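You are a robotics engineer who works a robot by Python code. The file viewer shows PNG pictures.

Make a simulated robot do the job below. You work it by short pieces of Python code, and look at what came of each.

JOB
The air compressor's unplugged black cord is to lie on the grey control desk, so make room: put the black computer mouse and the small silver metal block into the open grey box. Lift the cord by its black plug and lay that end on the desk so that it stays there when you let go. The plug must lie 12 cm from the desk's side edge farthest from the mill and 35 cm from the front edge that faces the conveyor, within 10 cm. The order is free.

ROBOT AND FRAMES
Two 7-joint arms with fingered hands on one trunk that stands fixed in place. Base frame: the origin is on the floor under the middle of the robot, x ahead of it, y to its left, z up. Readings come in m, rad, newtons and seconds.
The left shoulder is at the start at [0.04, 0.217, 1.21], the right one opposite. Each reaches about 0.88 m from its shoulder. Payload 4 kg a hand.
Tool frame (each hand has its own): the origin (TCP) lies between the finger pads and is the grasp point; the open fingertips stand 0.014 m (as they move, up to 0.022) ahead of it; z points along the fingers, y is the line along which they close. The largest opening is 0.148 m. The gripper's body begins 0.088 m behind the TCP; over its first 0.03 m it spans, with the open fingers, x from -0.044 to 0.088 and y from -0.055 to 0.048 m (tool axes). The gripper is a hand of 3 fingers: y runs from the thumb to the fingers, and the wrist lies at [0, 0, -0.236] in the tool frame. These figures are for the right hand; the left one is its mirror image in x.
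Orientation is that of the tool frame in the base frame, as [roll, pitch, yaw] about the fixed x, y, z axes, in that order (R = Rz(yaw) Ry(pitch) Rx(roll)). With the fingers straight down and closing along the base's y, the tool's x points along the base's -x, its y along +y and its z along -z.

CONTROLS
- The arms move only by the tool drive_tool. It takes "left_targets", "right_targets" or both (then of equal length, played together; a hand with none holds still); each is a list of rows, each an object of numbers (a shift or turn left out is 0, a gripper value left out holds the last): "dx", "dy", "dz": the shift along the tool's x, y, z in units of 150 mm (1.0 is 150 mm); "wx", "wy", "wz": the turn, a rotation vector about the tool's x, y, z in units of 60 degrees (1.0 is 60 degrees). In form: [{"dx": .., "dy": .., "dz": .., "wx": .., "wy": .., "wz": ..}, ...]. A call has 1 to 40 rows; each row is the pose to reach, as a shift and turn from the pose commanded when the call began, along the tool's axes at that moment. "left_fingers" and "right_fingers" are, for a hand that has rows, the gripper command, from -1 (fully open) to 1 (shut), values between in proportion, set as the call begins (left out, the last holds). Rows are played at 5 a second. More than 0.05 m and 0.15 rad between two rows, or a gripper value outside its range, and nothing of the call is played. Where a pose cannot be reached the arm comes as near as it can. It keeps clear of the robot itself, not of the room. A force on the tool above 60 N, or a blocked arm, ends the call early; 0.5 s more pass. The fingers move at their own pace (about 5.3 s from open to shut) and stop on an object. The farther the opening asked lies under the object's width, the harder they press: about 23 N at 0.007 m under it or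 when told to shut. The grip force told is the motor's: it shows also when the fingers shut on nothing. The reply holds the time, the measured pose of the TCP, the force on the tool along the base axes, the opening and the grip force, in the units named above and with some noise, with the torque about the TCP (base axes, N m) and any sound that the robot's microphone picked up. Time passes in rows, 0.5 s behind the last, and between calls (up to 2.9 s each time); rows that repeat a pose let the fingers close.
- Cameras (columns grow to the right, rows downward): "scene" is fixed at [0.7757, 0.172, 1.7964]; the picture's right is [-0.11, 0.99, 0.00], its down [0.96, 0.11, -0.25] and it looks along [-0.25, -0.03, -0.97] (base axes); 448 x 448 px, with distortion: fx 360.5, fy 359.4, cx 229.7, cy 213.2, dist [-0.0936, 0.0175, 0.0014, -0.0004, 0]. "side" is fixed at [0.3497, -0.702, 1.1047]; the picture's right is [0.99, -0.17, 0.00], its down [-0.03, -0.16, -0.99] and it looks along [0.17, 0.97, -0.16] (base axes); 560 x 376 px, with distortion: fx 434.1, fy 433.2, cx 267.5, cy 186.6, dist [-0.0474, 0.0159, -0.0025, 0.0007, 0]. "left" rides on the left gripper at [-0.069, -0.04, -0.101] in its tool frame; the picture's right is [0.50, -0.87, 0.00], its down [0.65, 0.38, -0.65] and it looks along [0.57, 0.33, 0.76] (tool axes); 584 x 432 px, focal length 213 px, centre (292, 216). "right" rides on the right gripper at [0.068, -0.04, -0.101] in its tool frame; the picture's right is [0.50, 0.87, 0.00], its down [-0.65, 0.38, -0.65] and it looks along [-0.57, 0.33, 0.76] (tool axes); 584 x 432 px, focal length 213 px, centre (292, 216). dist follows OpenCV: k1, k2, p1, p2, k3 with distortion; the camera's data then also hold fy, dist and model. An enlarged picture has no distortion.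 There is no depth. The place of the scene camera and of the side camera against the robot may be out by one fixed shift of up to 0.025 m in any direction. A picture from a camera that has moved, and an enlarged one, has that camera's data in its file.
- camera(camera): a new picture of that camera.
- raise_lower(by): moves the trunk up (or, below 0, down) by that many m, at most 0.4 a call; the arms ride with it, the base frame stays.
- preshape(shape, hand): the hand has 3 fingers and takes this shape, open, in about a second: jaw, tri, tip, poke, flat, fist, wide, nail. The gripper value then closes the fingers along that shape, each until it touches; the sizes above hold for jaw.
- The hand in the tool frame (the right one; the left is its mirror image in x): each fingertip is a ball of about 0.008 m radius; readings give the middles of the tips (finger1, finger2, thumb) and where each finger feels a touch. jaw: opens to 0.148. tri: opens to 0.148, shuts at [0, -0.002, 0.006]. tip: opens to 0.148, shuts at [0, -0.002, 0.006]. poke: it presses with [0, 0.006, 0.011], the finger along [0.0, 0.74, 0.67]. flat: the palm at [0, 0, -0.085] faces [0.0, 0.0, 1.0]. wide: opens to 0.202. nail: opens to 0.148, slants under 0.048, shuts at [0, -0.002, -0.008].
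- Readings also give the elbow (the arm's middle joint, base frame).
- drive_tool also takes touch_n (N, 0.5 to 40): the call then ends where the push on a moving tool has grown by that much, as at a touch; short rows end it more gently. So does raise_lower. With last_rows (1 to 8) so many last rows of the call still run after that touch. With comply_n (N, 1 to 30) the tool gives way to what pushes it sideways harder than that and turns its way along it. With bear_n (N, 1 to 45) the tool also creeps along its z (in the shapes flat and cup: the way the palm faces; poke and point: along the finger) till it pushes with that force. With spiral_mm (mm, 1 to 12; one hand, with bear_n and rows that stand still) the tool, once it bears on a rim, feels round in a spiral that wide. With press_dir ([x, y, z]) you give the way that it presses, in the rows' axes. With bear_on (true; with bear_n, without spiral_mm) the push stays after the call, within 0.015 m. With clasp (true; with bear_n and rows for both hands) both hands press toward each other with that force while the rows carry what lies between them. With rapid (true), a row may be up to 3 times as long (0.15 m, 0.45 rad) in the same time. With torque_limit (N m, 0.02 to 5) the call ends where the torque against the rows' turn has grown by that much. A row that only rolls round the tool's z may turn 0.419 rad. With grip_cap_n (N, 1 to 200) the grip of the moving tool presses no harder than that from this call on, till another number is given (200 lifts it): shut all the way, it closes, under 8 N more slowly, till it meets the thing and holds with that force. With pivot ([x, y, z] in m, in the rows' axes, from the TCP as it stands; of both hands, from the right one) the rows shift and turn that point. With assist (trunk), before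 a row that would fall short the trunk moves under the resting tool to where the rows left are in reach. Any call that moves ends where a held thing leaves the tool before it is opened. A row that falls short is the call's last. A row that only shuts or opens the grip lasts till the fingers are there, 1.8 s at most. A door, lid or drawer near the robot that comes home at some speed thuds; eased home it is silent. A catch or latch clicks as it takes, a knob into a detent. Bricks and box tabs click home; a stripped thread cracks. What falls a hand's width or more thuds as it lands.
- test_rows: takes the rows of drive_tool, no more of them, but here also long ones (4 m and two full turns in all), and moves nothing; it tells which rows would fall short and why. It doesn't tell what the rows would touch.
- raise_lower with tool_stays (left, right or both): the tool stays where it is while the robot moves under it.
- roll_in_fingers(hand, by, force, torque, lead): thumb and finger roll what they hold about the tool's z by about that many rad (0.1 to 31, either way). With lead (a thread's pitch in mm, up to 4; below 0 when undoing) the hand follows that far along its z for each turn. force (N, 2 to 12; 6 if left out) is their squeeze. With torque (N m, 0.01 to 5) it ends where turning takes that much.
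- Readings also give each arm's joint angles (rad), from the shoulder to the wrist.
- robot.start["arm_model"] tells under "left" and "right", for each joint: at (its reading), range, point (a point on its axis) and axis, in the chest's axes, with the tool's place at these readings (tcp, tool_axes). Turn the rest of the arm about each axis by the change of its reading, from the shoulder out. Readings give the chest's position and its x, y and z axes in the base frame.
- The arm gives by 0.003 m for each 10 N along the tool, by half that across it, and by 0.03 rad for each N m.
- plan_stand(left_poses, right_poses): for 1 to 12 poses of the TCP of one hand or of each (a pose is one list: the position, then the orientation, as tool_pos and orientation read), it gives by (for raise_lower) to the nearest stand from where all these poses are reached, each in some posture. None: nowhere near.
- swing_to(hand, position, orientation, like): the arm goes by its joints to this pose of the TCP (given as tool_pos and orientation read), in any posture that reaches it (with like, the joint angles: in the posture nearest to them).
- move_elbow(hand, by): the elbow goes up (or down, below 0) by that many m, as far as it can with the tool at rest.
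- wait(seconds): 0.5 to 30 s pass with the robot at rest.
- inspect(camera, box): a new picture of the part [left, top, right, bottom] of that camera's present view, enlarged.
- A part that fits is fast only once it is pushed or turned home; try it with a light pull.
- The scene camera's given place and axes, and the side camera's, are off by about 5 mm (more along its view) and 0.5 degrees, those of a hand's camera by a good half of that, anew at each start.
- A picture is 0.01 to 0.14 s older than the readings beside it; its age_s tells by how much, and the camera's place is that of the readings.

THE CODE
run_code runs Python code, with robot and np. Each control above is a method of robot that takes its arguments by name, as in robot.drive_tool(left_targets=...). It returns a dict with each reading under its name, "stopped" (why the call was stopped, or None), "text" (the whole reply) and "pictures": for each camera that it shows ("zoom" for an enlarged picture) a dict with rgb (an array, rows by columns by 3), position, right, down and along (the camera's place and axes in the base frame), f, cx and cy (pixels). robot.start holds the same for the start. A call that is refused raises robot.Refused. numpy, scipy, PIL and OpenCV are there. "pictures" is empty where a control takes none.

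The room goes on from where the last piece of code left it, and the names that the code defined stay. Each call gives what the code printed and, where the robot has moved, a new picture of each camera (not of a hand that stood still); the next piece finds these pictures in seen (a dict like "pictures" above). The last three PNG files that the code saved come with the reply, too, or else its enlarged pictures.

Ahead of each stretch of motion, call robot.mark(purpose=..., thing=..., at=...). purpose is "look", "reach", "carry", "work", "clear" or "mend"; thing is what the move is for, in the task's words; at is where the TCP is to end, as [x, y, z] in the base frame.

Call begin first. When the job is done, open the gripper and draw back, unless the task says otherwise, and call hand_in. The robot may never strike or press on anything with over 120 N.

Request:
begin()

```text
The code runs in /workdir/runs/start0.
time: 0.0
left_tool_pos: [0.5067, 0.4098, 1.1377]
left_orientation: [-3.14, 0.0, 3.141]
left_wrist_force: [-0.7, 0.2, -0.6]
left_ft_torque: [0.01, -0.02, 0.01]
left_gripper_width: 0.1481
left_grasp_force: 0.1
left_shape: jaw
left_fingertips: [[-0.0712, 0.0406, 0.0057], [0.0714, 0.0408, 0.0063], [-0.0005, -0.0823, 0.0068]]
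left_joint angles: [1.955, 0.983, -1.63, 1.445, -2.265, 2.351, -1.963]
left_elbow: [0.2535, 0.5042, 1.2947]
right_tool_pos: [0.4517, -0.0164, 1.1542]
right_orientation: [-3.14, -0.002, 3.142]
right_wrist_force: [0.5, 0.1, -0.2]
right_ft_torque: [-0.03, -0.02, 0.02]
right_gripper_width: 0.1477
right_grasp_force: 0.0
right_shape: jaw
right_fingertips: [[0.0715, 0.0407, 0.0055], [-0.0702, 0.0417, 0.0058], [-0.0002, -0.0827, 0.0057]]
right_joint angles: [2.054, 0.267, -1.656, 1.637, -1.733, 1.932, 2.299]
right_elbow: [0.3591, -0.2846, 1.3744]
trunk travel left (down, up): [-0.381, 0.125]
chest position: [0.0059, 0.0012, 1.2082]
chest axes: [[1.0, 0.0, -0.0046], [0.0, 1.0, -0.0016], [0.0046, 0.0016, 1.0]]
at 0 s; pictures: scene, right, left, side
```

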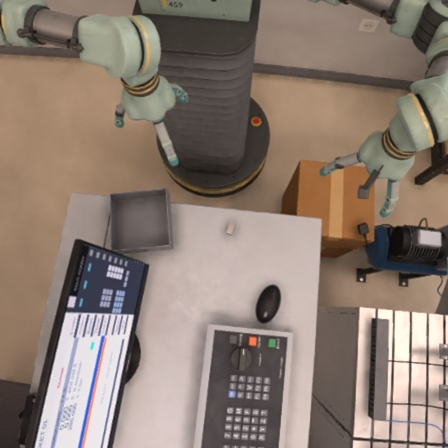

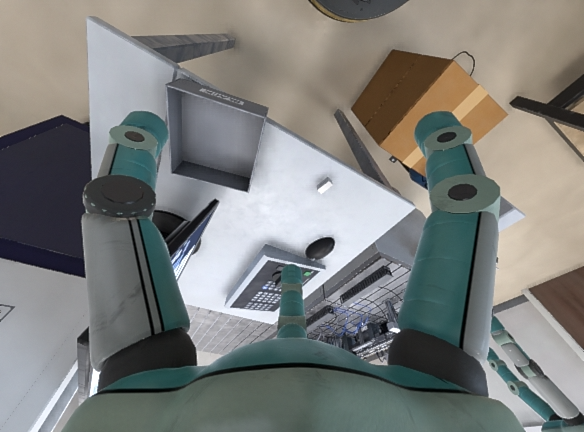

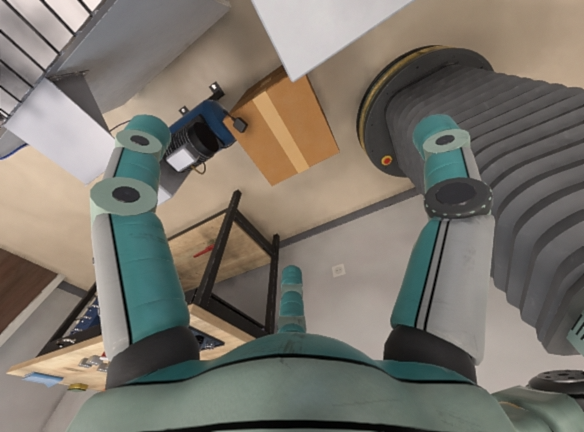

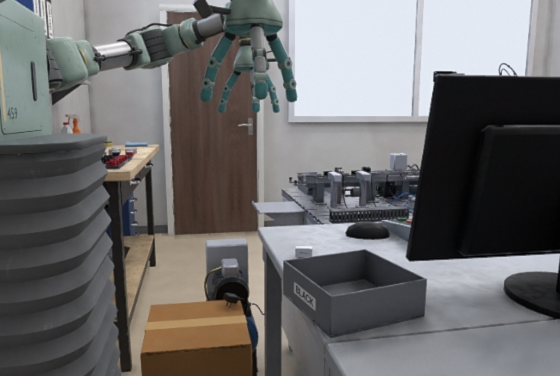

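```python
from PIL import Image
import cv2, json
print(robot.start.keys())
for k,v in robot.start['pictures'].items():
    print(k,{a:b for a,b in v.items() if a!='rgb'})
print(robot.start['arm_model'])
def save(p,name,scale=1):
    im=Image.fromarray(np.asarray(p['rgb']).astype(np.uint8))
    if scale!=1: im=im.resize((int(im.width*scale),int(im.height*scale)),Image.LANCZOS)
    im.save(name)
S0=robot.start['pictures']
save(S0['scene'],'scene.png',2.4);save(S0['side'],'side.png',2);save(S0['left'],'left.png',2)
```

```text
dict_keys(['stopped', 'text', 'time', 'left_tool_pos', 'left_orientation', 'left_wrist_force', 'left_ft_torque', 'left_gripper_width', 'left_grasp_force', 'left_shape', 'left_fingertips', 'left_joint angles', 'left_elbow', 'right_tool_pos', 'right_orientation', 'right_wrist_force', 'right_ft_torque', 'right_gripper_width', 'right_grasp_force', 'right_shape', 'right_fingertips', 'right_joint angles', 'right_elbow', 'trunk travel left (down, up)', 'chest position', 'chest axes', 'pictures', 'arm_model'])
scene {'position': array([0.7757, 0.172 , 1.7964]), 'right': array([-0.1139,  0.9935,  0.    ]), 'down': array([ 0.9612,  0.1101, -0.2531]), 'along': array([-0.2514, -0.0288, -0.9674]), 'f': 360.5, 'cx': 229.7, 'cy': 213.2, 'fy': 359.4, 'dist': array([-0.0936,  0.0175,  0.0014, -0.0004,  0.    ]), 'model': 'radial', 'age_s': 0.116}
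right {'position': array([ 0.3837, -0.0564,  1.256 ]), 'right': array([-4.991e-01,  8.666e-01, -2.000e-04]), 'down': array([0.656 , 0.3781, 0.6532]), 'along': array([ 0.5661,  0.3259, -0.7572]), 'f': 213.2, 'cx': 292.0, 'cy': 216.0, 'age_s': 0.109}
left {'position': array([0.5744, 0.3676, 1.239 ]), 'right': array([-4.988e-01, -8.667e-01,  4.000e-04]), 'down': array([-0.6551,  0.3773,  0.6546]), 'along': array([-0.5676,  0.3262, -0.756 ]), 'f': 213.2, 'cx': 292.0, 'cy': 216.0, 'age_s': 0.123}
side {'position': array([ 0.3497, -0.702 ,  1.1047]), 'right': array([ 0.9858, -0.1679,  0.    ]), 'down': array([-0.0274, -0.1608, -0.9866]), 'along': array([ 0.1656,  0.9726, -0.1631]), 'f': 434.1, 'cx': 267.5, 'cy': 186.6, 'fy': 433.2, 'dist': array([-0.0474,  0.0159, -0.0025,  0.0007,  0.    ]), 'model': 'radial', 'age_s': 0.122}
{'left': {'at': [1.95512, 0.98192, -1.63031, 1.44513, -2.26579, 2.35096, -1.9635], 'range': [[-1.15192, 2.96706], [-0.40143, 2.56563], [-2.56563, 2.56563], [0.03491, 2.51327], [-2.86234, 2.86234], [-2.86234, 2.86234], [-3.00197, 3.00197]], 'point': [[0.0345, 0.1445, 0.0012], [0.0345, 0.2147, 0.0013], [0.0908, 0.3057, 0.0245], [0.246, 0.5016, 0.0865], [0.3338, 0.4888, 0.117], [0.4941, 0.4045, 0.1705], [0.4946, 0.4046, 0.1155]], 'axis': [[0.0, -1.0, -0.0016], [-0.3791, -0.0014, 0.9254], [-0.514, -0.8312, -0.2119], [0.3327, 0.0345, -0.9424], [-0.8488, 0.4463, -0.2833], [-0.3358, 0.7989, 0.4991], [-0.0083, -0.002, 1.0]], 'slides': [False, False, False, False, False, False, False], 'tcp': [0.4961, 0.405, -0.0651], 'tool_axes': [[-1.0, -0.0004, -0.0083], [-0.0004, 1.0, 0.002], [0.0083, 0.002, -1.0]]}, 'right': {'at': [2.05373, 0.26738, -1.65702, 1.63764, -1.73329, 1.93156, 2.29825], 'range': [[-1.15192, 2.96706], [-0.40143, 2.56563], [-2.56563, 2.56563], [0.03491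, 2.51327], [-2.86234, 2.86234], [-2.86234, 2.86234], [-3.00197, 3.00197]], 'point': [[0.0345, -0.1483, 0.0008], [0.0345, -0.2184, 0.0006], [0.1279, -0.2475, 0.0501], [0.3539, -0.2863, 0.1669], [0.3992, -0.2055, 0.1822], [0.4399, -0.0211, 0.1857], [0.4403, -0.021, 0.1307]], 'axis': [[0.0, -1.0, -0.0016], [0.4684, 0.0014, -0.8835], [0.8521, -0.2649, 0.4513], [-0.4465, 0.0817, 0.891], [0.2154, 0.9764, 0.0184], [-0.5718, 0.6479, -0.5032], [0.0078, 0.0022, -1.0]], 'slides': [False, False, False, False, False, False, False], 'tcp': [0.4417, -0.0206, -0.05], 'tool_axes': [[-1.0, 0.0001, -0.0078], [0.0, 1.0, 0.0022], [0.0078, 0.0022, -1.0]]}}
at 0 s; pictures: scene.png, side.png, left.png
```

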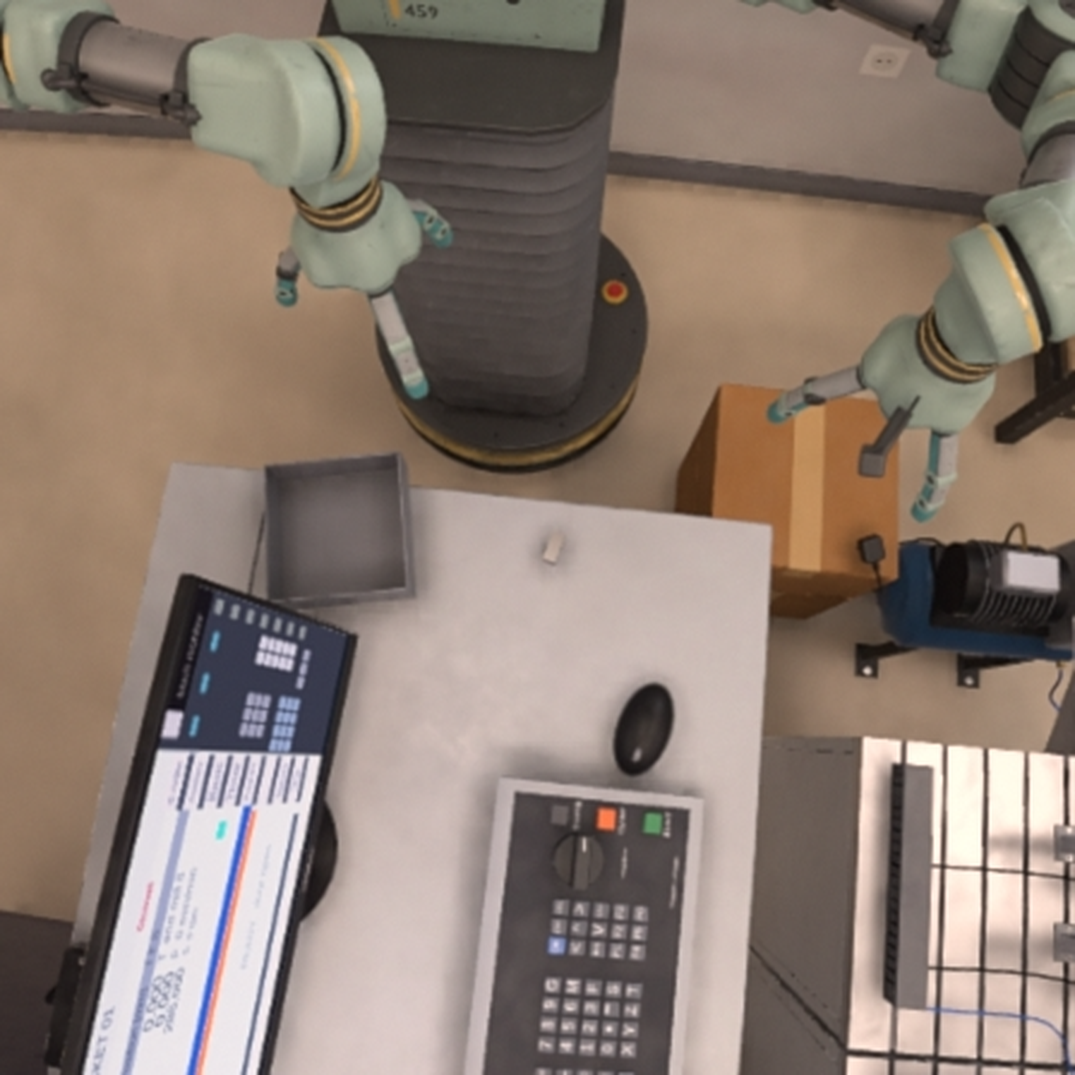

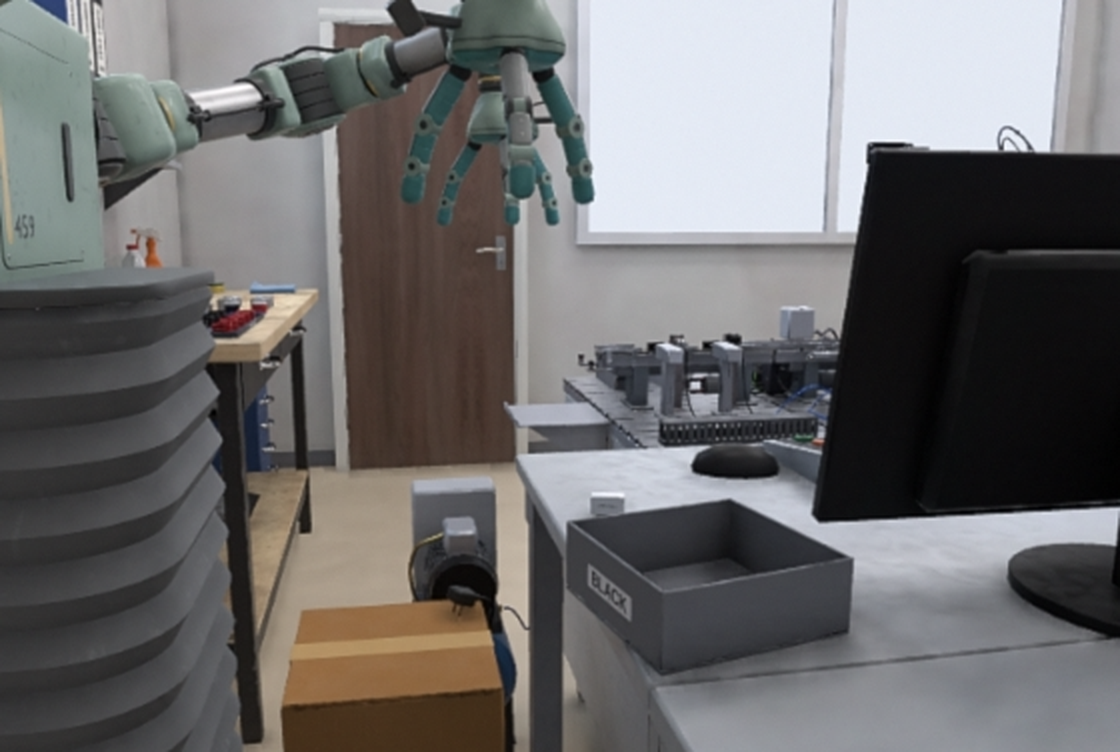

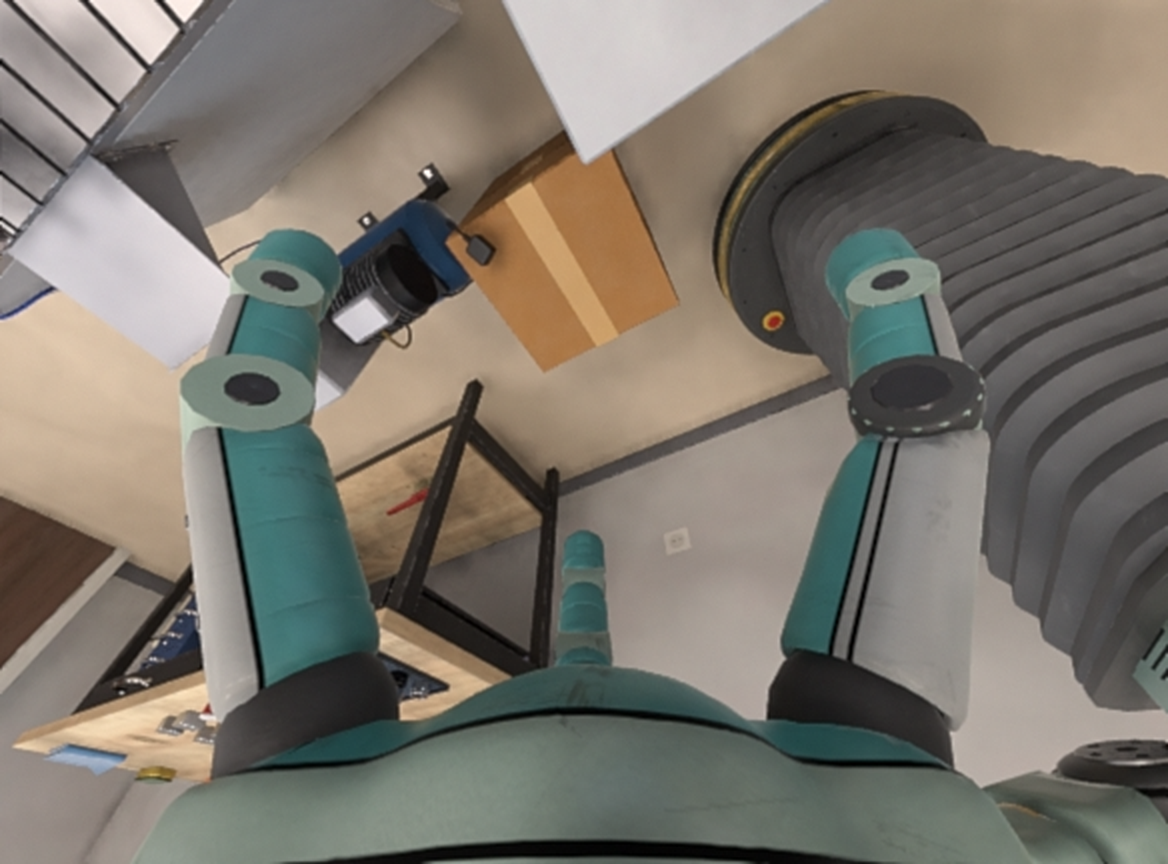

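```python
Z={}
def zoom(cam,box,name):
    r=robot.inspect(camera=cam,box=box)
    p=r['pictures']['zoom']; Z[name]=p
    save(p,name+'.png')
    print(name,np.asarray(p['rgb']).shape,{a:b for a,b in p.items() if a!='rgb'})
    return p
zoom('scene',[335,195,448,308],'sc_plug')
zoom('side',[190,240,290,340],'sd_plug')
zoom('left',[160,70,280,190],'l_plug');
```

```text
sc_plug (448, 448, 3) {'position': array([0.7757, 0.172 , 1.7964]), 'right': array([-0.1139,  0.9935,  0.    ]), 'down': array([ 0.9612,  0.1101, -0.2531]), 'along': array([-0.2514, -0.0288, -0.9674]), 'f': 1331.4, 'cx': -392.5, 'cy': 76.7, 'age_s': 0.116}
sd_plug (375, 560, 3) {'position': array([ 0.3497, -0.702 ,  1.1047]), 'right': array([ 0.9858, -0.1679,  0.    ]), 'down': array([-0.0274, -0.1608, -0.9866]), 'along': array([ 0.1656,  0.9726, -0.1631]), 'f': 1601.2, 'cx': 382.5, 'cy': -197.7, 'age_s': 0.122}
l_plug (432, 584, 3) {'position': array([0.5744, 0.3676, 1.239 ]), 'right': array([-4.988e-01, -8.667e-01,  4.000e-04]), 'down': array([-0.6551,  0.3773,  0.6546]), 'along': array([-0.5676,  0.3262, -0.756 ]), 'f': 767.4, 'cx': 551.2, 'cy': 525.6, 'age_s': 0.123}
at 0 s; pictures: sc_plug.png, sd_plug.png, l_plug.png
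```

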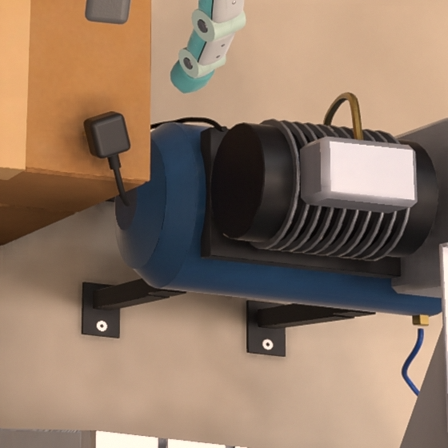

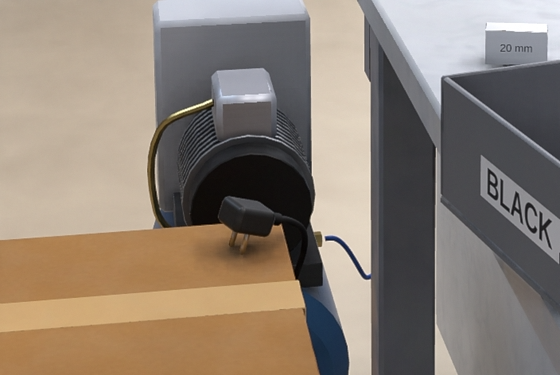

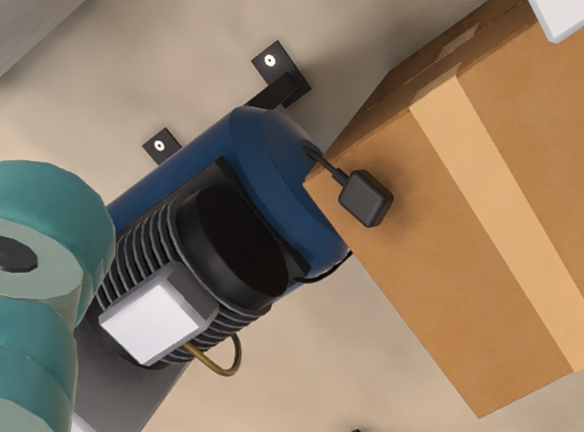

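```python
def ray(p,u,v):
    f=p['f'];fy=p.get('fy',f)
    if 'dist' in p:
        K=np.array([[f,0,p['cx']],[0,fy,p['cy']],[0,0,1]])
        x,y=cv2.undistortPoints(np.array([[[u,v]]],float),K,np.array(p['dist'],float))[0,0]
    else: x,y=(u-p['cx'])/f,(v-p['cy'])/fy
    d=x*np.array(p['right'])+y*np.array(p['down'])+np.array(p['along'])
    return np.array(p['position'],float),d/np.linalg.norm(d)
def onz(p,u,v,z):
    o,d=ray(p,u,v); return o+d*(z-o[2])/d[2]
def tri(*obs):
    A=np.zeros((3,3));b=np.zeros(3);R=[]
    for p,u,v in obs:
        o,d=ray(p,u,v);M=np.eye(3)-np.outer(d,d);A+=M;b+=M@o;R.append((o,M))
    X=np.linalg.solve(A,b)
    return X.round(4),[round(float(np.linalg.norm(M@(X-o))),4) for o,M in R]
def proj(p,X):
    d=np.array(X,float)-p['position']
    x,y,z=d@p['right'],d@p['down'],d@p['along'];x/=z;y/=z
    f=p['f'];fy=p.get('fy',f)
    if 'dist' in p:
        k1,k2,p1,p2,k3=p['dist'];r2=x*x+y*y;k=1+k1*r2+k2*r2*r2
        x,y=x*k+2*p1*x*y+p2*(r2+2*x*x),y*k+p1*(r2+2*y*y)+2*p2*x*y
    return np.array([f*x+p['cx'],fy*y+p['cy']])
np.set_printoptions(precision=4,suppress=True)
zoom('scene',[205,200,330,325],'sc_desk')
zoom('side',[250,200,400,300],'sd_desk')
zoom('right',[280,160,430,270],'r_desk');
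```

```text
sc_desk (448, 448, 3) {'position': array([0.7757, 0.172 , 1.7964]), 'right': array([-0.1139,  0.9935,  0.    ]), 'down': array([ 0.9612,  0.1101, -0.2531]), 'along': array([-0.2514, -0.0288, -0.9674]), 'f': 1269.4, 'cx': 88.2, 'cy': 47.1, 'age_s': 0.116}
sd_desk (375, 560, 3) {'position': array([ 0.3497, -0.702 ,  1.1047]), 'right': array([ 0.9858, -0.1679,  0.    ]), 'down': array([-0.0274, -0.1608, -0.9866]), 'along': array([ 0.1656,  0.9726, -0.1631]), 'f': 1608.5, 'cx': 65.1, 'cy': -49.9, 'age_s': 0.122}
r_desk (432, 584, 3) {'position': array([ 0.3837, -0.0564,  1.256 ]), 'right': array([-0.4991,  0.8666, -0.0002]), 'down': array([0.656 , 0.3781, 0.6532]), 'along': array([ 0.5661,  0.3259, -0.7572]), 'f': 829.9, 'cx': 46.7, 'cy': 219.9, 'age_s': 0.109}
at 0 s; pictures: sc_desk.png, sd_desk.png, r_desk.png
```

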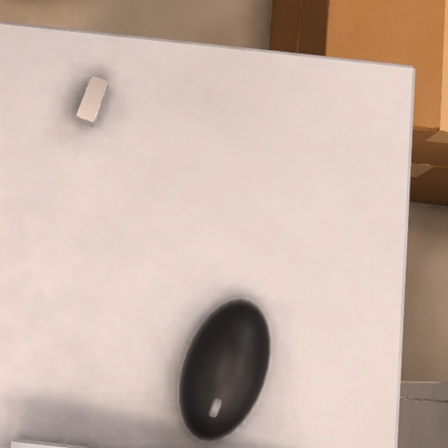

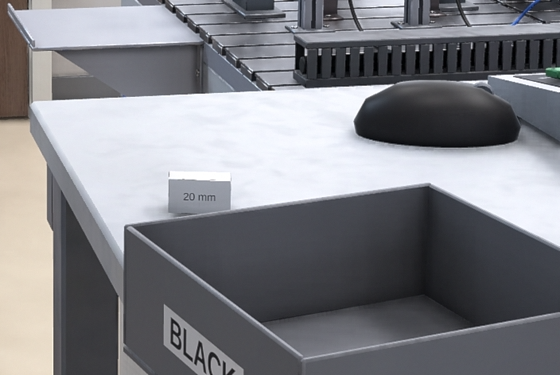

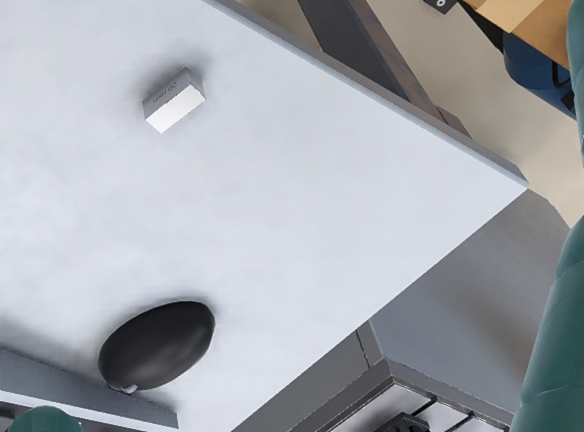

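```python
print('desk corner',tri((Z['sc_desk'],414,67),(Z['sd_desk'],31,104),(Z['r_desk'],528,187),(Z['l_plug'],555,42)))
print(' hand cams only',tri((Z['r_desk'],528,187),(Z['l_plug'],555,42)))
print(' fixed only',tri((Z['sc_desk'],414,67),(Z['sd_desk'],31,104)))
print('block top',tri((Z['sc_desk'],92.5,98),(Z['sd_desk'],199.5,176),(Z['r_desk'],175,109)))
print(' fixed only',tri((Z['sc_desk'],92.5,98),(Z['sd_desk'],199.5,176)))
print('mouse wheel',tri((Z['sc_desk'],215,407),(Z['sd_desk'],484,88),(Z['r_desk'],130,389)))
print('plug',tri((Z['sc_plug'],107,134),(Z['sd_plug'],247,214),(Z['l_plug'],365,198)))
print(' fixed',tri((Z['sc_plug'],107,134),(Z['sd_plug'],247,214)))
print('carton corner',tri((Z['sc_plug'],150,181),(Z['l_plug'],303,181)))
zoom('scene',[60,170,200,310],'sc_box')
zoom('side',[270,230,450,350],'sd_box')
zoom('right',[130,50,310,210],'r_box');
```

```text
desk corner (array([0.5155, 0.3995, 0.8146]), [0.0082, 0.0058, 0.0091, 0.0022])
 hand cams only (array([0.5206, 0.3965, 0.8214]), [0.0026, 0.0026])
 fixed only (array([0.5096, 0.4024, 0.81  ]), [0.0036, 0.0036])
block top (array([0.5732, 0.1482, 0.8355]), [0.0077, 0.005, 0.0096])
 fixed only (array([0.5685, 0.1502, 0.8311]), [0.0034, 0.0034])
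mouse wheel (array([0.7916, 0.2602, 0.8508]), [0.0082, 0.0064, 0.0102])
plug (array([0.4534, 0.6269, 0.5204]), [0.0072, 0.0023, 0.0053])
 fixed (array([0.4509, 0.6249, 0.5216]), [0.0045, 0.0045])
carton corner (array([0.5048, 0.6391, 0.5919]), [0.0021, 0.0021])
sc_box (448, 448, 3) {'position': array([0.7757, 0.172 , 1.7964]), 'right': array([-0.1139,  0.9935,  0.    ]), 'down': array([ 0.9612,  0.1101, -0.2531]), 'along': array([-0.2514, -0.0288, -0.9674]), 'f': 1118.0, 'cx': 540.1, 'cy': 138.4, 'age_s': 0.116}
sd_box (375, 560, 3) {'position': array([ 0.3497, -0.702 ,  1.1047]), 'right': array([ 0.9858, -0.1679,  0.    ]), 'down': array([-0.0274, -0.1608, -0.9866]), 'along': array([ 0.1656,  0.9726, -0.1631]), 'f': 1324.0, 'cx': -6.4, 'cy': -132.9, 'age_s': 0.122}
r_box (432, 584, 3) {'position': array([ 0.3837, -0.0564,  1.256 ]), 'right': array([-0.4991,  0.8666, -0.0002]), 'down': array([0.656 , 0.3781, 0.6532]), 'along': array([ 0.5661,  0.3259, -0.7572]), 'f': 575.5, 'cx': 486.4, 'cy': 448.2, 'age_s': 0.109}
at 0 s; pictures: sc_box.png, sd_box.png, r_box.png
```

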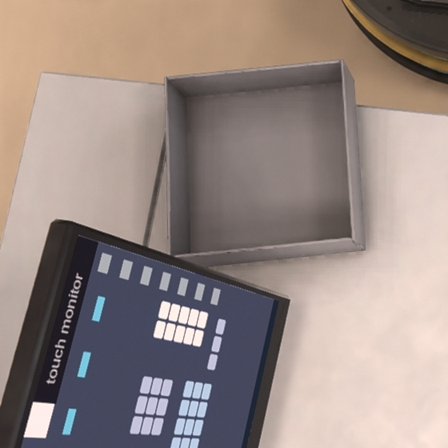

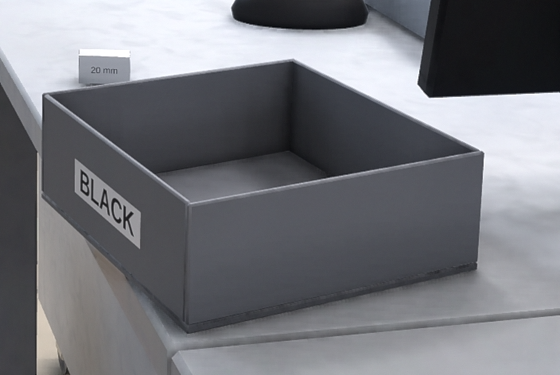

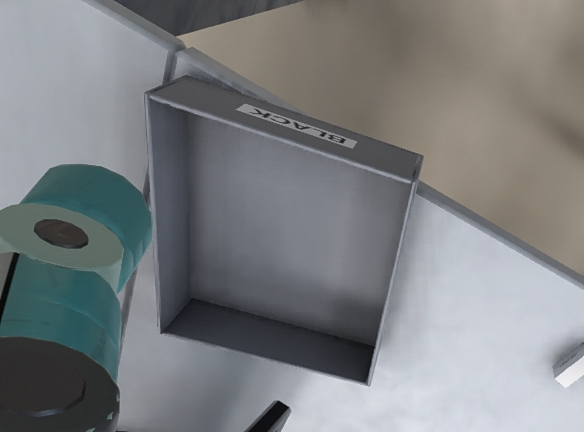

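```python
for nm,a,b,c in [('near-left(+y)',(344,61),(44,95),(415,181)),('near-right(-y)',(165,77),(189,204),(146,94)),('far -y',(171,257),(483,152),(161,333)),('far +y',(354,238),(294,60),(369,385))]:
    print(nm,tri((Z['sc_box'],*a),(Z['sd_box'],*b),(Z['r_box'],*c)),tri((Z['sc_box'],*a),(Z['sd_box'],*b)))
zoom('right',[130,200,450,400],'r_far')
zoom('scene',[100,60,220,180],'sc_rh')
zoom('side',[180,40,320,130],'sd_h');
```

```text
near-left(+y) (array([ 0.4921, -0.0372,  0.8723]), [0.0075, 0.0038, 0.0091]) (array([ 0.4878, -0.0344,  0.8689]), [0.003, 0.003])
near-right(-y) (array([ 0.5241, -0.1888,  0.8751]), [0.0074, 0.0051, 0.0101]) (array([ 0.5198, -0.1865,  0.87  ]), [0.0026, 0.0026])
far -y (array([ 0.678 , -0.1534,  0.8759]), [0.0082, 0.0059, 0.0106]) (array([ 0.6746, -0.1517,  0.8694]), [0.0037, 0.0037])
far +y (array([ 0.6456, -0.0042,  0.8754]), [0.008, 0.0056, 0.0101]) (array([ 0.6417, -0.0021,  0.8697]), [0.0037, 0.0037])
r_far (432, 584, 3) {'position': array([ 0.3837, -0.0564,  1.256 ]), 'right': array([-0.4991,  0.8666, -0.0002]), 'down': array([0.656 , 0.3781, 0.6532]), 'along': array([ 0.5661,  0.3259, -0.7572]), 'f': 389.0, 'cx': 295.6, 'cy': 62.7, 'age_s': 0.109}
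sc_rh (448, 448, 3) {'position': array([0.7757, 0.172 , 1.7964]), 'right': array([-0.1139,  0.9935,  0.    ]), 'down': array([ 0.9612,  0.1101, -0.2531]), 'along': array([-0.2514, -0.0288, -0.9674]), 'f': 1289.8, 'cx': 480.4, 'cy': 567.3, 'age_s': 0.116}
sd_h (375, 560, 3) {'position': array([ 0.3497, -0.702 ,  1.1047]), 'right': array([ 0.9858, -0.1679,  0.    ]), 'down': array([-0.0274, -0.1608, -0.9866]), 'along': array([ 0.1656,  0.9726, -0.1631]), 'f': 1726.8, 'cx': 350.2, 'cy': 593.9, 'age_s': 0.122}
at 0 s; pictures: r_far.png, sc_rh.png, sd_h.png
```

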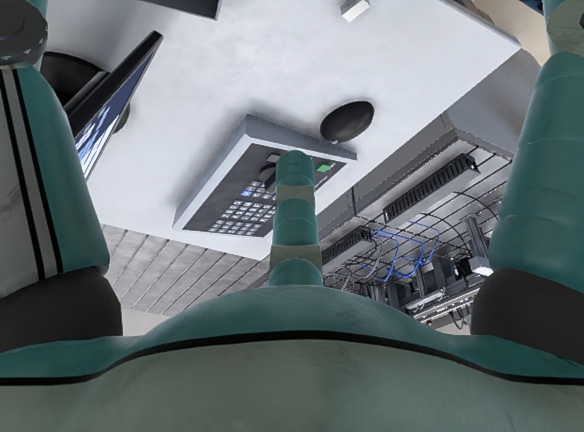

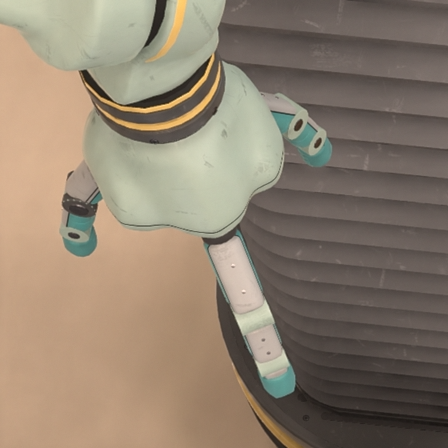

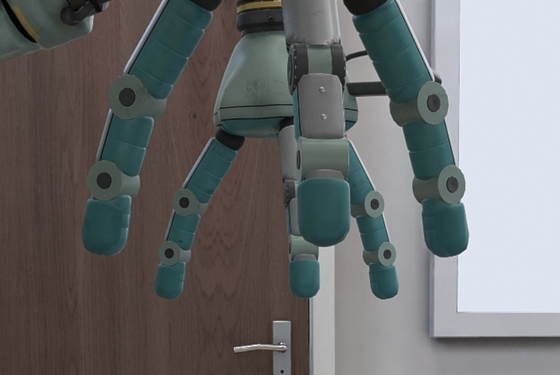

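```python
from scipy.spatial.transform import Rotation as Rot
st=robot.start
def Rof(o): return Rot.from_euler('xyz',o).as_matrix()
def tips(r,h):
    R=Rof(r[h+'_orientation']);return np.array(r[h+'_tool_pos'])+np.array(r[h+'_fingertips'])@R.T
for h in ['right','left']:
    for t in tips(st,h):
        print(h,t,proj(Z['sc_rh'],t),proj(Z['sd_h'],t))
zoom('scene',[305,120,425,240],'sc_lh')
for t in tips(st,'left'): print(proj(Z['sc_lh'],t))
zoom('side',[380,0,560,220],'sd_mon')
zoom('right',[0,200,200,432],'r_l');
```

```text
right [0.3802 0.0243 1.1488] [300.7128 156.56  ] [124.855  198.8572]
right [0.5219 0.0253 1.1482] [263.6444 389.0419] [463.0032 203.951 ]
right [ 0.4519 -0.0991  1.1486] [ 61.5485 248.1842] [348.8837 179.4214]
left [0.5779 0.4503 1.1319] [1043.9225  583.7308] [397.3361 267.0986]
left [0.4353 0.4506 1.1313] [1045.0152  338.0047] [183.5818 267.1834]
left [0.5072 0.3275 1.131 ] [818.1583 434.7911] [320.433  263.3559]
sc_lh (448, 448, 3) {'position': array([0.7757, 0.172 , 1.7964]), 'right': array([-0.1139,  0.9935,  0.    ]), 'down': array([ 0.9612,  0.1101, -0.2531]), 'along': array([-0.2514, -0.0288, -0.9674]), 'f': 1274.0, 'cx': -267.6, 'cy': 346.9, 'age_s': 0.116}
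[289.0194 363.1295]
[290.0987 120.4136]
[ 66.0207 216.0143]
sd_mon (375, 560, 3) {'position': array([ 0.3497, -0.702 ,  1.1047]), 'right': array([ 0.9858, -0.1679,  0.    ]), 'down': array([-0.0274, -0.1608, -0.9866]), 'along': array([ 0.1656,  0.9726, -0.1631]), 'f': 724.7, 'cx': 53.0, 'cy': 317.6, 'age_s': 0.122}
r_l (432, 584, 3) {'position': array([ 0.3837, -0.0564,  1.256 ]), 'right': array([-0.4991,  0.8666, -0.0002]), 'down': array([0.656 , 0.3781, 0.6532]), 'along': array([ 0.5661,  0.3259, -0.7572]), 'f': 396.9, 'cx': 543.7, 'cy': 29.8, 'age_s': 0.109}
at 0 s; pictures: sc_lh.png, sd_mon.png, r_l.png
```

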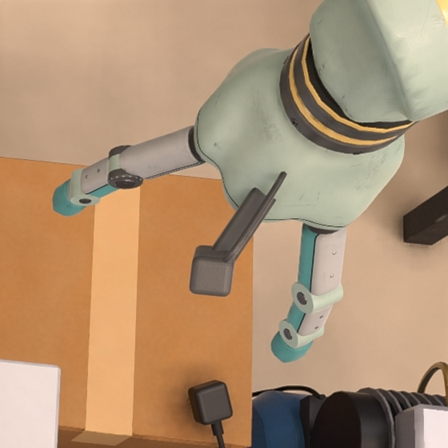

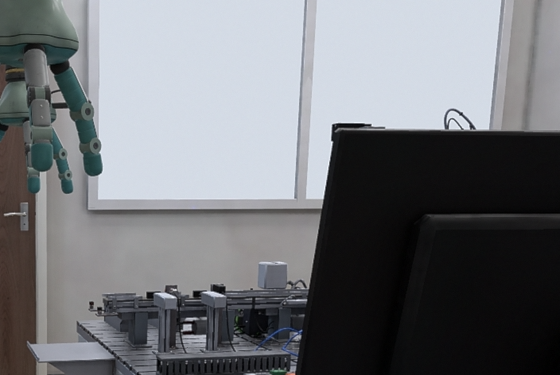

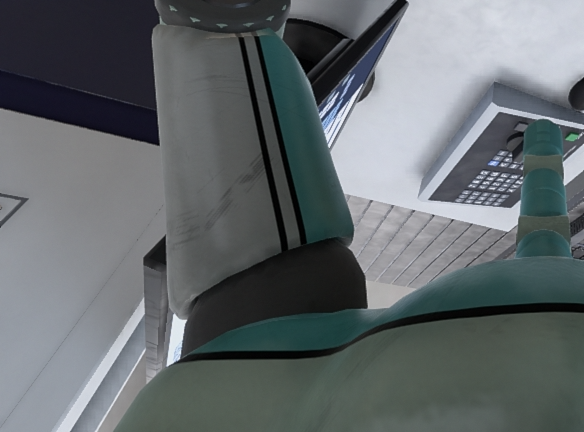

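```python
from scipy.optimize import least_squares
CAM={'sc':0,'sd':1,'r':2,'l':3}
def camof(n): return n.split('_')[0]
COR=np.zeros(27)
def fix(p,c,x=None):
    x=COR if x is None else x
    i=CAM[c];t=x[6*i:6*i+3];w=x[6*i+3:6*i+6]
    A=np.array([p['right'],p['down'],p['along']]).T
    q=dict(p);q['position']=np.array(p['position'])+A@t+(x[24:27] if i<2 else 0)
    B=A@Rot.from_rotvec(w).as_matrix()
    q['right'],q['down'],q['along']=B.T
    return q
tr,tl=tips(st,'right'),tips(st,'left')
known=[('sd_h',tr[0],105,236),('sd_h',tr[1],445,237),('sd_h',tr[2],323,222),('sd_h',tl[0],384,286),('sd_h',tl[1],169,286),('sd_h',tl[2],304,284),
('sc_rh',tr[0],318,153),('sc_rh',tr[1],279,382),('sc_rh',tr[2],80,242),('sc_lh',tl[0],287,347),('sc_lh',tl[2],68,201)]
pts={'corner':[('sc_desk',414,67),('sd_desk',31,104),('r_desk',528,187),('l_plug',555,42)],
'block':[('sc_desk',92.5,98),('sd_desk',199.5,176),('r_desk',175,109)],
'wheel':[('sc_desk',215,407),('sd_desk',484,88),('r_desk',130,389)],
'plug':[('sc_plug',107,134),('sd_plug',247,210),('l_plug',365,198)],
'b1':[('sc_box',344,61),('sd_box',44,95),('r_box',415,181)],
'b2':[('sc_box',165,77),('sd_box',189,204),('r_box',146,94)],
'b3':[('sc_box',171,257),('sd_box',483,152),('r_box',161,333)],
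'b4':[('sc_box',354,238),('sd_box',294,60),('r_box',369,385)]}
def bundle():
    global COR
    names=list(pts)
    X0=np.concatenate([tri(*[(Z[n],u,v) for n,u,v in pts[k]])[0] for k in names])
    sig=np.array([.004,.004,.008,.008,.008,.008]*2+[.0025,.0025,.004,.005,.005,.005]*2+[.015]*3)
    def res(x):
        r=list(x[:27]/sig)
        for n,X,u,v in known:
            r+=list((proj(fix(Z[n],camof(n),x),X)-[u,v])/3)
        for j,k in enumerate(names):
            for n,u,v in pts[k]:
                r+=list((proj(fix(Z[n],camof(n),x),x[27+3*j:30+3*j])-[u,v])/1.5)
        return np.array(r)
    s=least_squares(res,np.concatenate([np.zeros(27),X0]))
    COR=s.x[:27];print(COR[:24].reshape(4,6),COR[24:]);print('max res',np.abs(s.fun).max(),np.sqrt(np.mean(s.fun**2)))
    P={k:s.x[27+3*j:30+3*j] for j,k in enumerate(names)}
    for k in P: print(k,P[k])
    return P
P=bundle()
def F(n): return fix(Z[n],camof(n))
```

```text
[[-0.0016  0.0012 -0.0008 -0.0042 -0.0016  0.0037]
 [-0.0009 -0.0014  0.0036 -0.0032  0.0006  0.0012]
 [ 0.0007  0.0014 -0.0021  0.0003  0.0021 -0.0005]
 [-0.0012 -0.0012 -0.0005  0.002   0.0012 -0.0004]] [ 0.0084 -0.0029  0.0155]
max res 1.0934926984668891 0.3838754610784079
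corner [0.5209 0.3974 0.823 ]
block [0.579  0.1454 0.8449]
wheel [0.7993 0.2593 0.8574]
plug [0.4637 0.6204 0.5371]
b1 [ 0.4976 -0.0399  0.8837]
b2 [ 0.5298 -0.1902  0.8856]
b3 [ 0.6845 -0.1559  0.8848]
b4 [ 0.6518 -0.0066  0.8842]
at 0 s; pictures: none, as the robot has not moved
```

```python
zoom('scene',[325,192,400,267],'sc_plug2');zoom('side',[190,270,283,333],'sd_plug2');zoom('left',[190,88,288,160],'l_plug2')
for n in ['sc_plug2','sd_plug2','l_plug2']:
    c=proj(F(n),P['plug']);print(n,c)
    im=Image.fromarray(np.asarray(Z[n]['rgb']).astype(np.uint8))
    x0,y0=int(c[0])-100,int(c[1])-80
    print('crop',x0,y0)
    im.crop((x0,y0,x0+220,y0+200)).resize((880,800),Image.BICUBIC).point(lambda v:int(255*(v/255)**0.6)).save(n+'c.png')
print('block',[onz(F('sc_desk'),u,v,0.845) for u,v in [(92,75),(108,80),(93,122),(77,117)]])
print('mouse',[onz(F('sc_desk'),u,v,0.835) for u,v in [(244,299),(205,439),(184,358),(266,381)]])
print('panel',[onz(fix(S0['scene'],'sc'),u/2.4,v/2.4,z) for u,v,z in [(499,778,.89),(703,797,.85)]])
print('desk edge x',[onz(F('sc_desk'),u,v,0.824) for u,v in [(0,25),(414,67),(399,447)]],onz(F('sc_box'),41,72,.824))
```

```text
sc_plug2 (448, 448, 3) {'position': array([0.7757, 0.172 , 1.7964]), 'right': array([-0.1139,  0.9935,  0.    ]), 'down': array([ 0.9612,  0.1101, -0.2531]), 'along': array([-0.2514, -0.0288, -0.9674]), 'f': 2059.1, 'cx': -548.1, 'cy': 129.1, 'age_s': 0.116}
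sd_plug2 (375, 560, 3) {'position': array([ 0.3497, -0.702 ,  1.1047]), 'right': array([ 0.9858, -0.1679,  0.    ]), 'down': array([-0.0274, -0.1608, -0.9866]), 'along': array([ 0.1656,  0.9726, -0.1631]), 'f': 2536.1, 'cx': 462.9, 'cy': -489.9, 'age_s': 0.122}
l_plug2 (432, 584, 3) {'position': array([0.5744, 0.3676, 1.239 ]), 'right': array([-0.4988, -0.8667,  0.0004]), 'down': array([-0.6551,  0.3773,  0.6546]), 'along': array([-0.5676,  0.3262, -0.756 ]), 'f': 1270.2, 'cx': 607.8, 'cy': 764.2, 'age_s': 0.123}
sc_plug2 [225.4977 217.5171]
crop 125 137
sd_plug2 [249.0211 156.0231]
crop 149 76
l_plug2 [300.65   221.8336]
crop 200 141
block [array([0.5608, 0.1432, 0.845 ]), array([0.5634, 0.1561, 0.845 ]), array([0.5979, 0.1481, 0.845 ]), array([0.5953, 0.1353, 0.845 ])]
mouse [array([0.7187, 0.2763, 0.835 ]), array([0.8229, 0.2559, 0.835 ]), array([0.7669, 0.2352, 0.835 ]), array([0.7767, 0.2974, 0.835 ])]
panel [array([0.8378, 0.1171, 0.89  ]), array([0.8363, 0.3343, 0.85  ])]
desk edge x [array([0.5229, 0.0643, 0.824 ]), array([0.521 , 0.3981, 0.824 ]), array([0.813 , 0.4007, 0.824 ])] [ 0.5211 -0.3304  0.824 ]
at 0 s; pictures: sc_plug2c.png, sd_plug2c.png, l_plug2c.png
```

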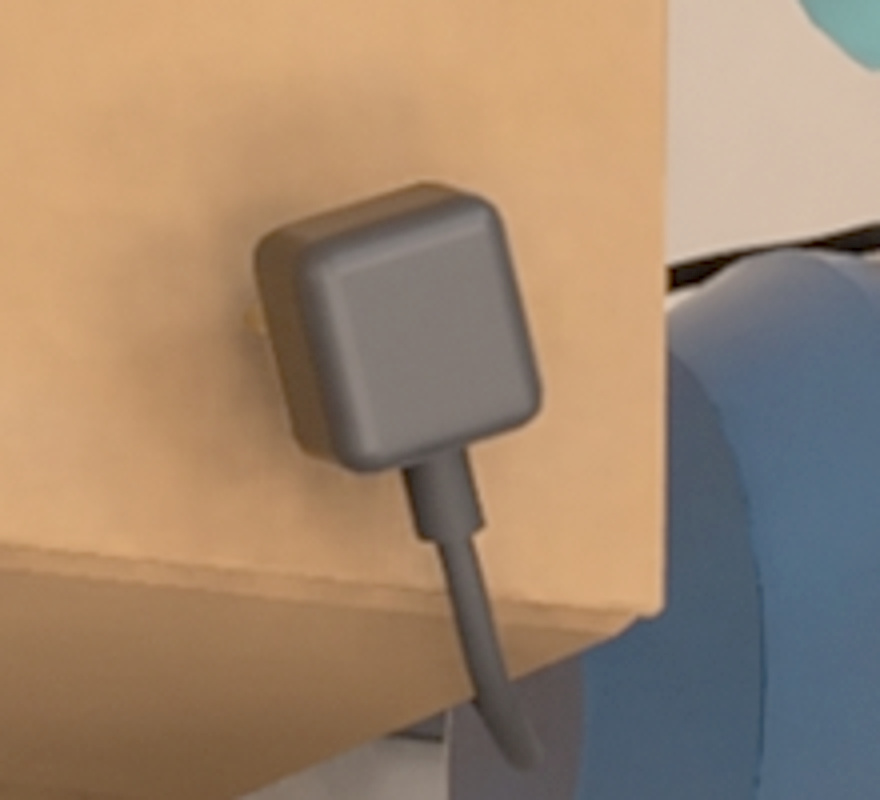

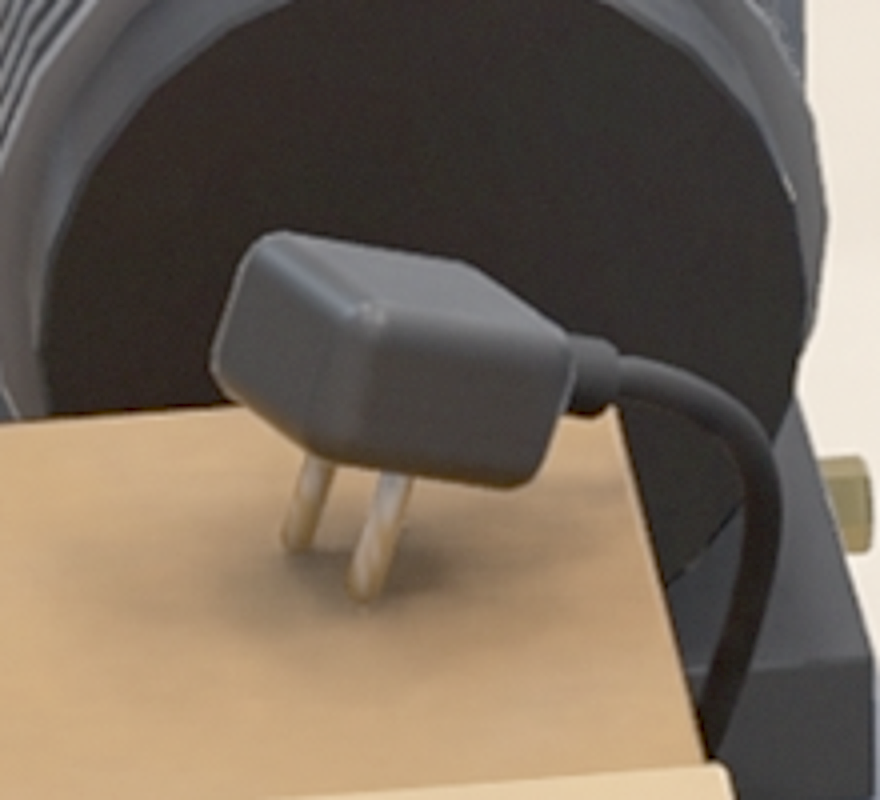

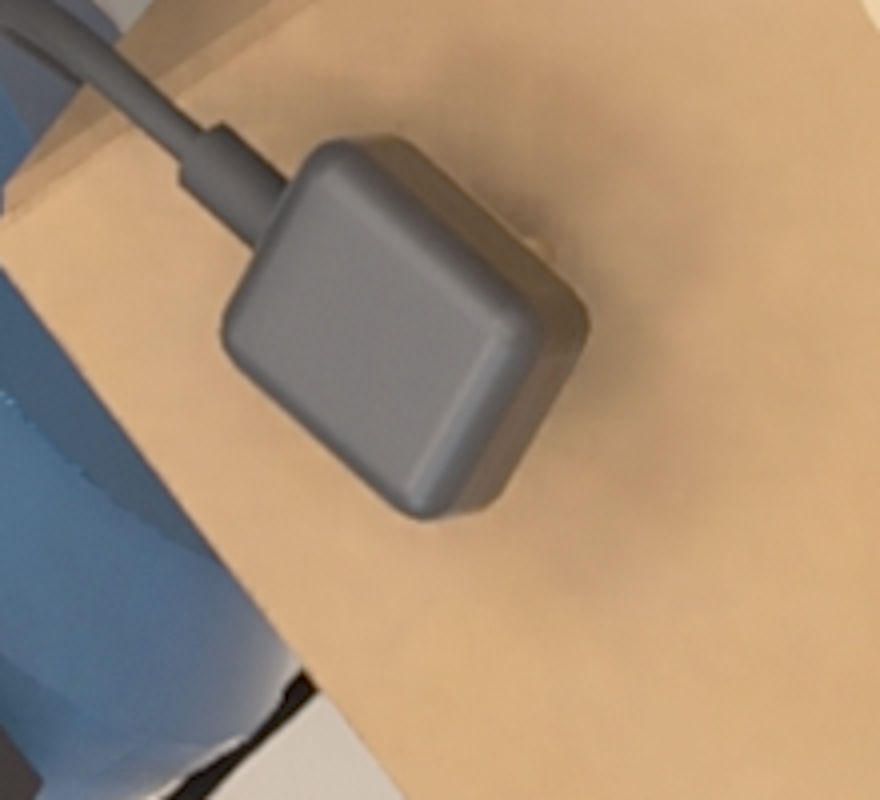

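```python
def c3(a,b,c):
    o=[]
    for n,q,off in [('sc_plug2',a,(125,137)),('sd_plug2',b,(149,76)),('l_plug2',c,(200,141))]:
        if q: o.append((F(n),off[0]+q[0]/4,off[1]+q[1]/4))
    return tri(*o)
A=c3((315,262),(368,312),(520,328));B=c3((487,205),(275,240),(420,505));C=c3((535,405),(460,265),(232,335));D=c3((367,460),(565,340),(338,152))
for q in (A,B,C,D): print(q)
print('relief end',c3((452,535),(615,373),(200,155)))
print('pin',c3((252,318),(360,598),(542,245)))
print('carton corner',c3((662,612),(612,400),(0,235)))
A,B,C,D=[q[0] for q in (A,B,C,D)]
ax=(C+D-A-B)/2;w=(B+C-A-D)/2;print(ax,np.linalg.norm(ax),np.degrees(np.arctan2(ax[1],ax[0])),w,np.linalg.norm(w),np.degrees(np.arctan2(w[1],w[0])),(A+B+C+D)/4)
sc,sd,rc,lc=[fix(S0[k],c) for k,c in [('scene','sc'),('side','sd'),('right','r'),('left','l')]]
print('carton',[onz(lc,u/2,v/2,.5) for u,v in [(545,370),(679,301),(446,238)]])
print('mon top',tri((F('sc_box'),56,220),(F('sd_mon'),337,130)))
print('mon bottom',tri((F('sc_box'),290,298),(F('sd_box'),420,90),(F('r_box'),289,407)))
print('compressor top box',tri((F('sc_plug'),365,175),(F('sd_plug'),243,80),(F('l_plug'),150,320)))
print('tray',tri((F('sd_desk'),30,48),(lc,172/2,367/2)))
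print('bench corner',tri((sd,260/2,345/2),(lc,383/2,610/2)))
print('conveyor corner',tri((sc,862/2.4,738/2.4),(F('r_desk'),393,377)))
```

```text
(array([0.4575, 0.6038, 0.5461]), [0.0003, 0.0004, 0.0007])
(array([0.4461, 0.6299, 0.5464]), [0.0005, 0.0012, 0.0007])
(array([0.4738, 0.6421, 0.535 ]), [0.0005, 0.0001, 0.0005])
(array([0.4854, 0.6155, 0.5347]), [0.0009, 0.0004, 0.0012])
relief end (array([0.4932, 0.6352, 0.5209]), [0.0004, 0.0015, 0.0018])
pin (array([0.4567, 0.6092, 0.5021]), [0.0004, 0.0001, 0.0004])
carton corner (array([0.4968, 0.6759, 0.4984]), [0.001, 0.0017, 0.0022])
[ 0.0278  0.012  -0.0114] 0.0323357773990359 23.260746900105826 [-0.0115  0.0263  0.0003] 0.028751739077836666 113.57802721506725 [0.4657 0.6228 0.5405]
carton [array([0.207 , 0.6703, 0.5   ]), array([0.2089, 0.3797, 0.5   ]), array([0.5011, 0.6714, 0.5   ])]
mon top (array([ 0.7007, -0.1239,  1.1752]), [0.0018, 0.0018])
mon bottom (array([ 0.7067, -0.0535,  0.8794]), [0.0007, 0.0008, 0.0013])
compressor top box (array([0.4828, 0.85  , 0.574 ]), [0.0033, 0.0034, 0.0002])
tray (array([0.5989, 1.0283, 0.7201]), [0.015, 0.015])
bench corner (array([0.1183, 1.0306, 0.8869]), [0.0115, 0.0115])
conveyor corner (array([0.7546, 0.5326, 0.7684]), [0.0, 0.0])
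at 0 s; pictures: none, as the robot has not moved
```

```python
zoom('side',[325,200,418,262],'sd_mouse');zoom('scene',[232,266,307,341],'sc_mouse');zoom('right',[272,212,370,284],'r_mouse')
print('mill base',[onz(rc,u,v,0) for u,v in [(62,115),(0,137),(88,127)]])
print('desk far',[onz(F('r_far'),u,v,.824) for u,v in [(105,225),(262,260)]])
R0=np.diag([-1.,1,-1])
def Rt(yaw,tilt=0,az=0):
    # yaw: heading change from default; tilt: fingers lean toward azimuth az (deg)
    a=np.radians(az);axis=np.array([np.sin(a),-np.cos(a),0])
    return Rot.from_rotvec(axis*np.radians(tilt)).as_matrix()@Rot.from_euler('z',yaw,degrees=True).as_matrix()@R0
def eul(R): return [float(v) for v in Rot.from_matrix(R).as_euler('xyz')]
print(Rt(0,20,0)[:,2])
for x,t in [(0.771,15),(0.771,20),(0.771,23),(0.771,26),(0.771,30),(0.70,5),(0.69,5),(0.68,0),(0.67,0),(0.66,0)]:
    r=robot.plan_stand(left_poses=[[x,0.27,0.85]+eul(Rt(-11,t,4))]);print(x,t,r['text'])
for t in [0,4,8,12]:
    r=robot.plan_stand(right_poses=[[0.58,0.15,0.846]+eul(Rt(-13,t,34))]);print('block',t,r['text'])
```

```text
sd_mouse (375, 560, 3) {'position': array([ 0.3497, -0.702 ,  1.1047]), 'right': array([ 0.9858, -0.1679,  0.    ]), 'down': array([-0.0274, -0.1608, -0.9866]), 'along': array([ 0.1656,  0.9726, -0.1631]), 'f': 2585.4, 'cx': -342.8, 'cy': -79.6, 'age_s': 0.122}
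sc_mouse (448, 448, 3) {'position': array([0.7757, 0.172 , 1.7964]), 'right': array([-0.1139,  0.9935,  0.    ]), 'down': array([ 0.9612,  0.1101, -0.2531]), 'along': array([-0.2514, -0.0288, -0.9674]), 'f': 2098.2, 'cx': -11.2, 'cy': -309.1, 'age_s': 0.116}
r_mouse (432, 584, 3) {'position': array([ 0.3837, -0.0564,  1.256 ]), 'right': array([-0.4991,  0.8666, -0.0002]), 'down': array([0.656 , 0.3781, 0.6532]), 'along': array([ 0.5661,  0.3259, -0.7572]), 'f': 1270.2, 'cx': 119.2, 'cy': 25.3, 'age_s': 0.109}
mill base [array([ 1.319 , -0.9819,  0.    ]), array([ 1.6498, -1.3114,  0.    ]), array([ 1.323 , -0.8601,  0.    ])]
desk far [array([ 1.353, -0.001,  0.824]), array([1.3419, 0.3974, 0.824 ])]
[ 0.342   0.     -0.9397]
0.771 15 by: None
0.771 20 by: None
0.771 23 by: None
0.771 26 by: None
0.771 30 by: None
0.7 5 by: None
0.69 5 by: None
0.68 0 by: None
0.67 0 by: None
0.66 0 by: None
block 0 by: None
block 4 by: None
block 8 by: None
block 12 by: -0.1
at 0 s; pictures: scene, side, sd_mouse.png, sc_mouse.png, r_mouse.png
```

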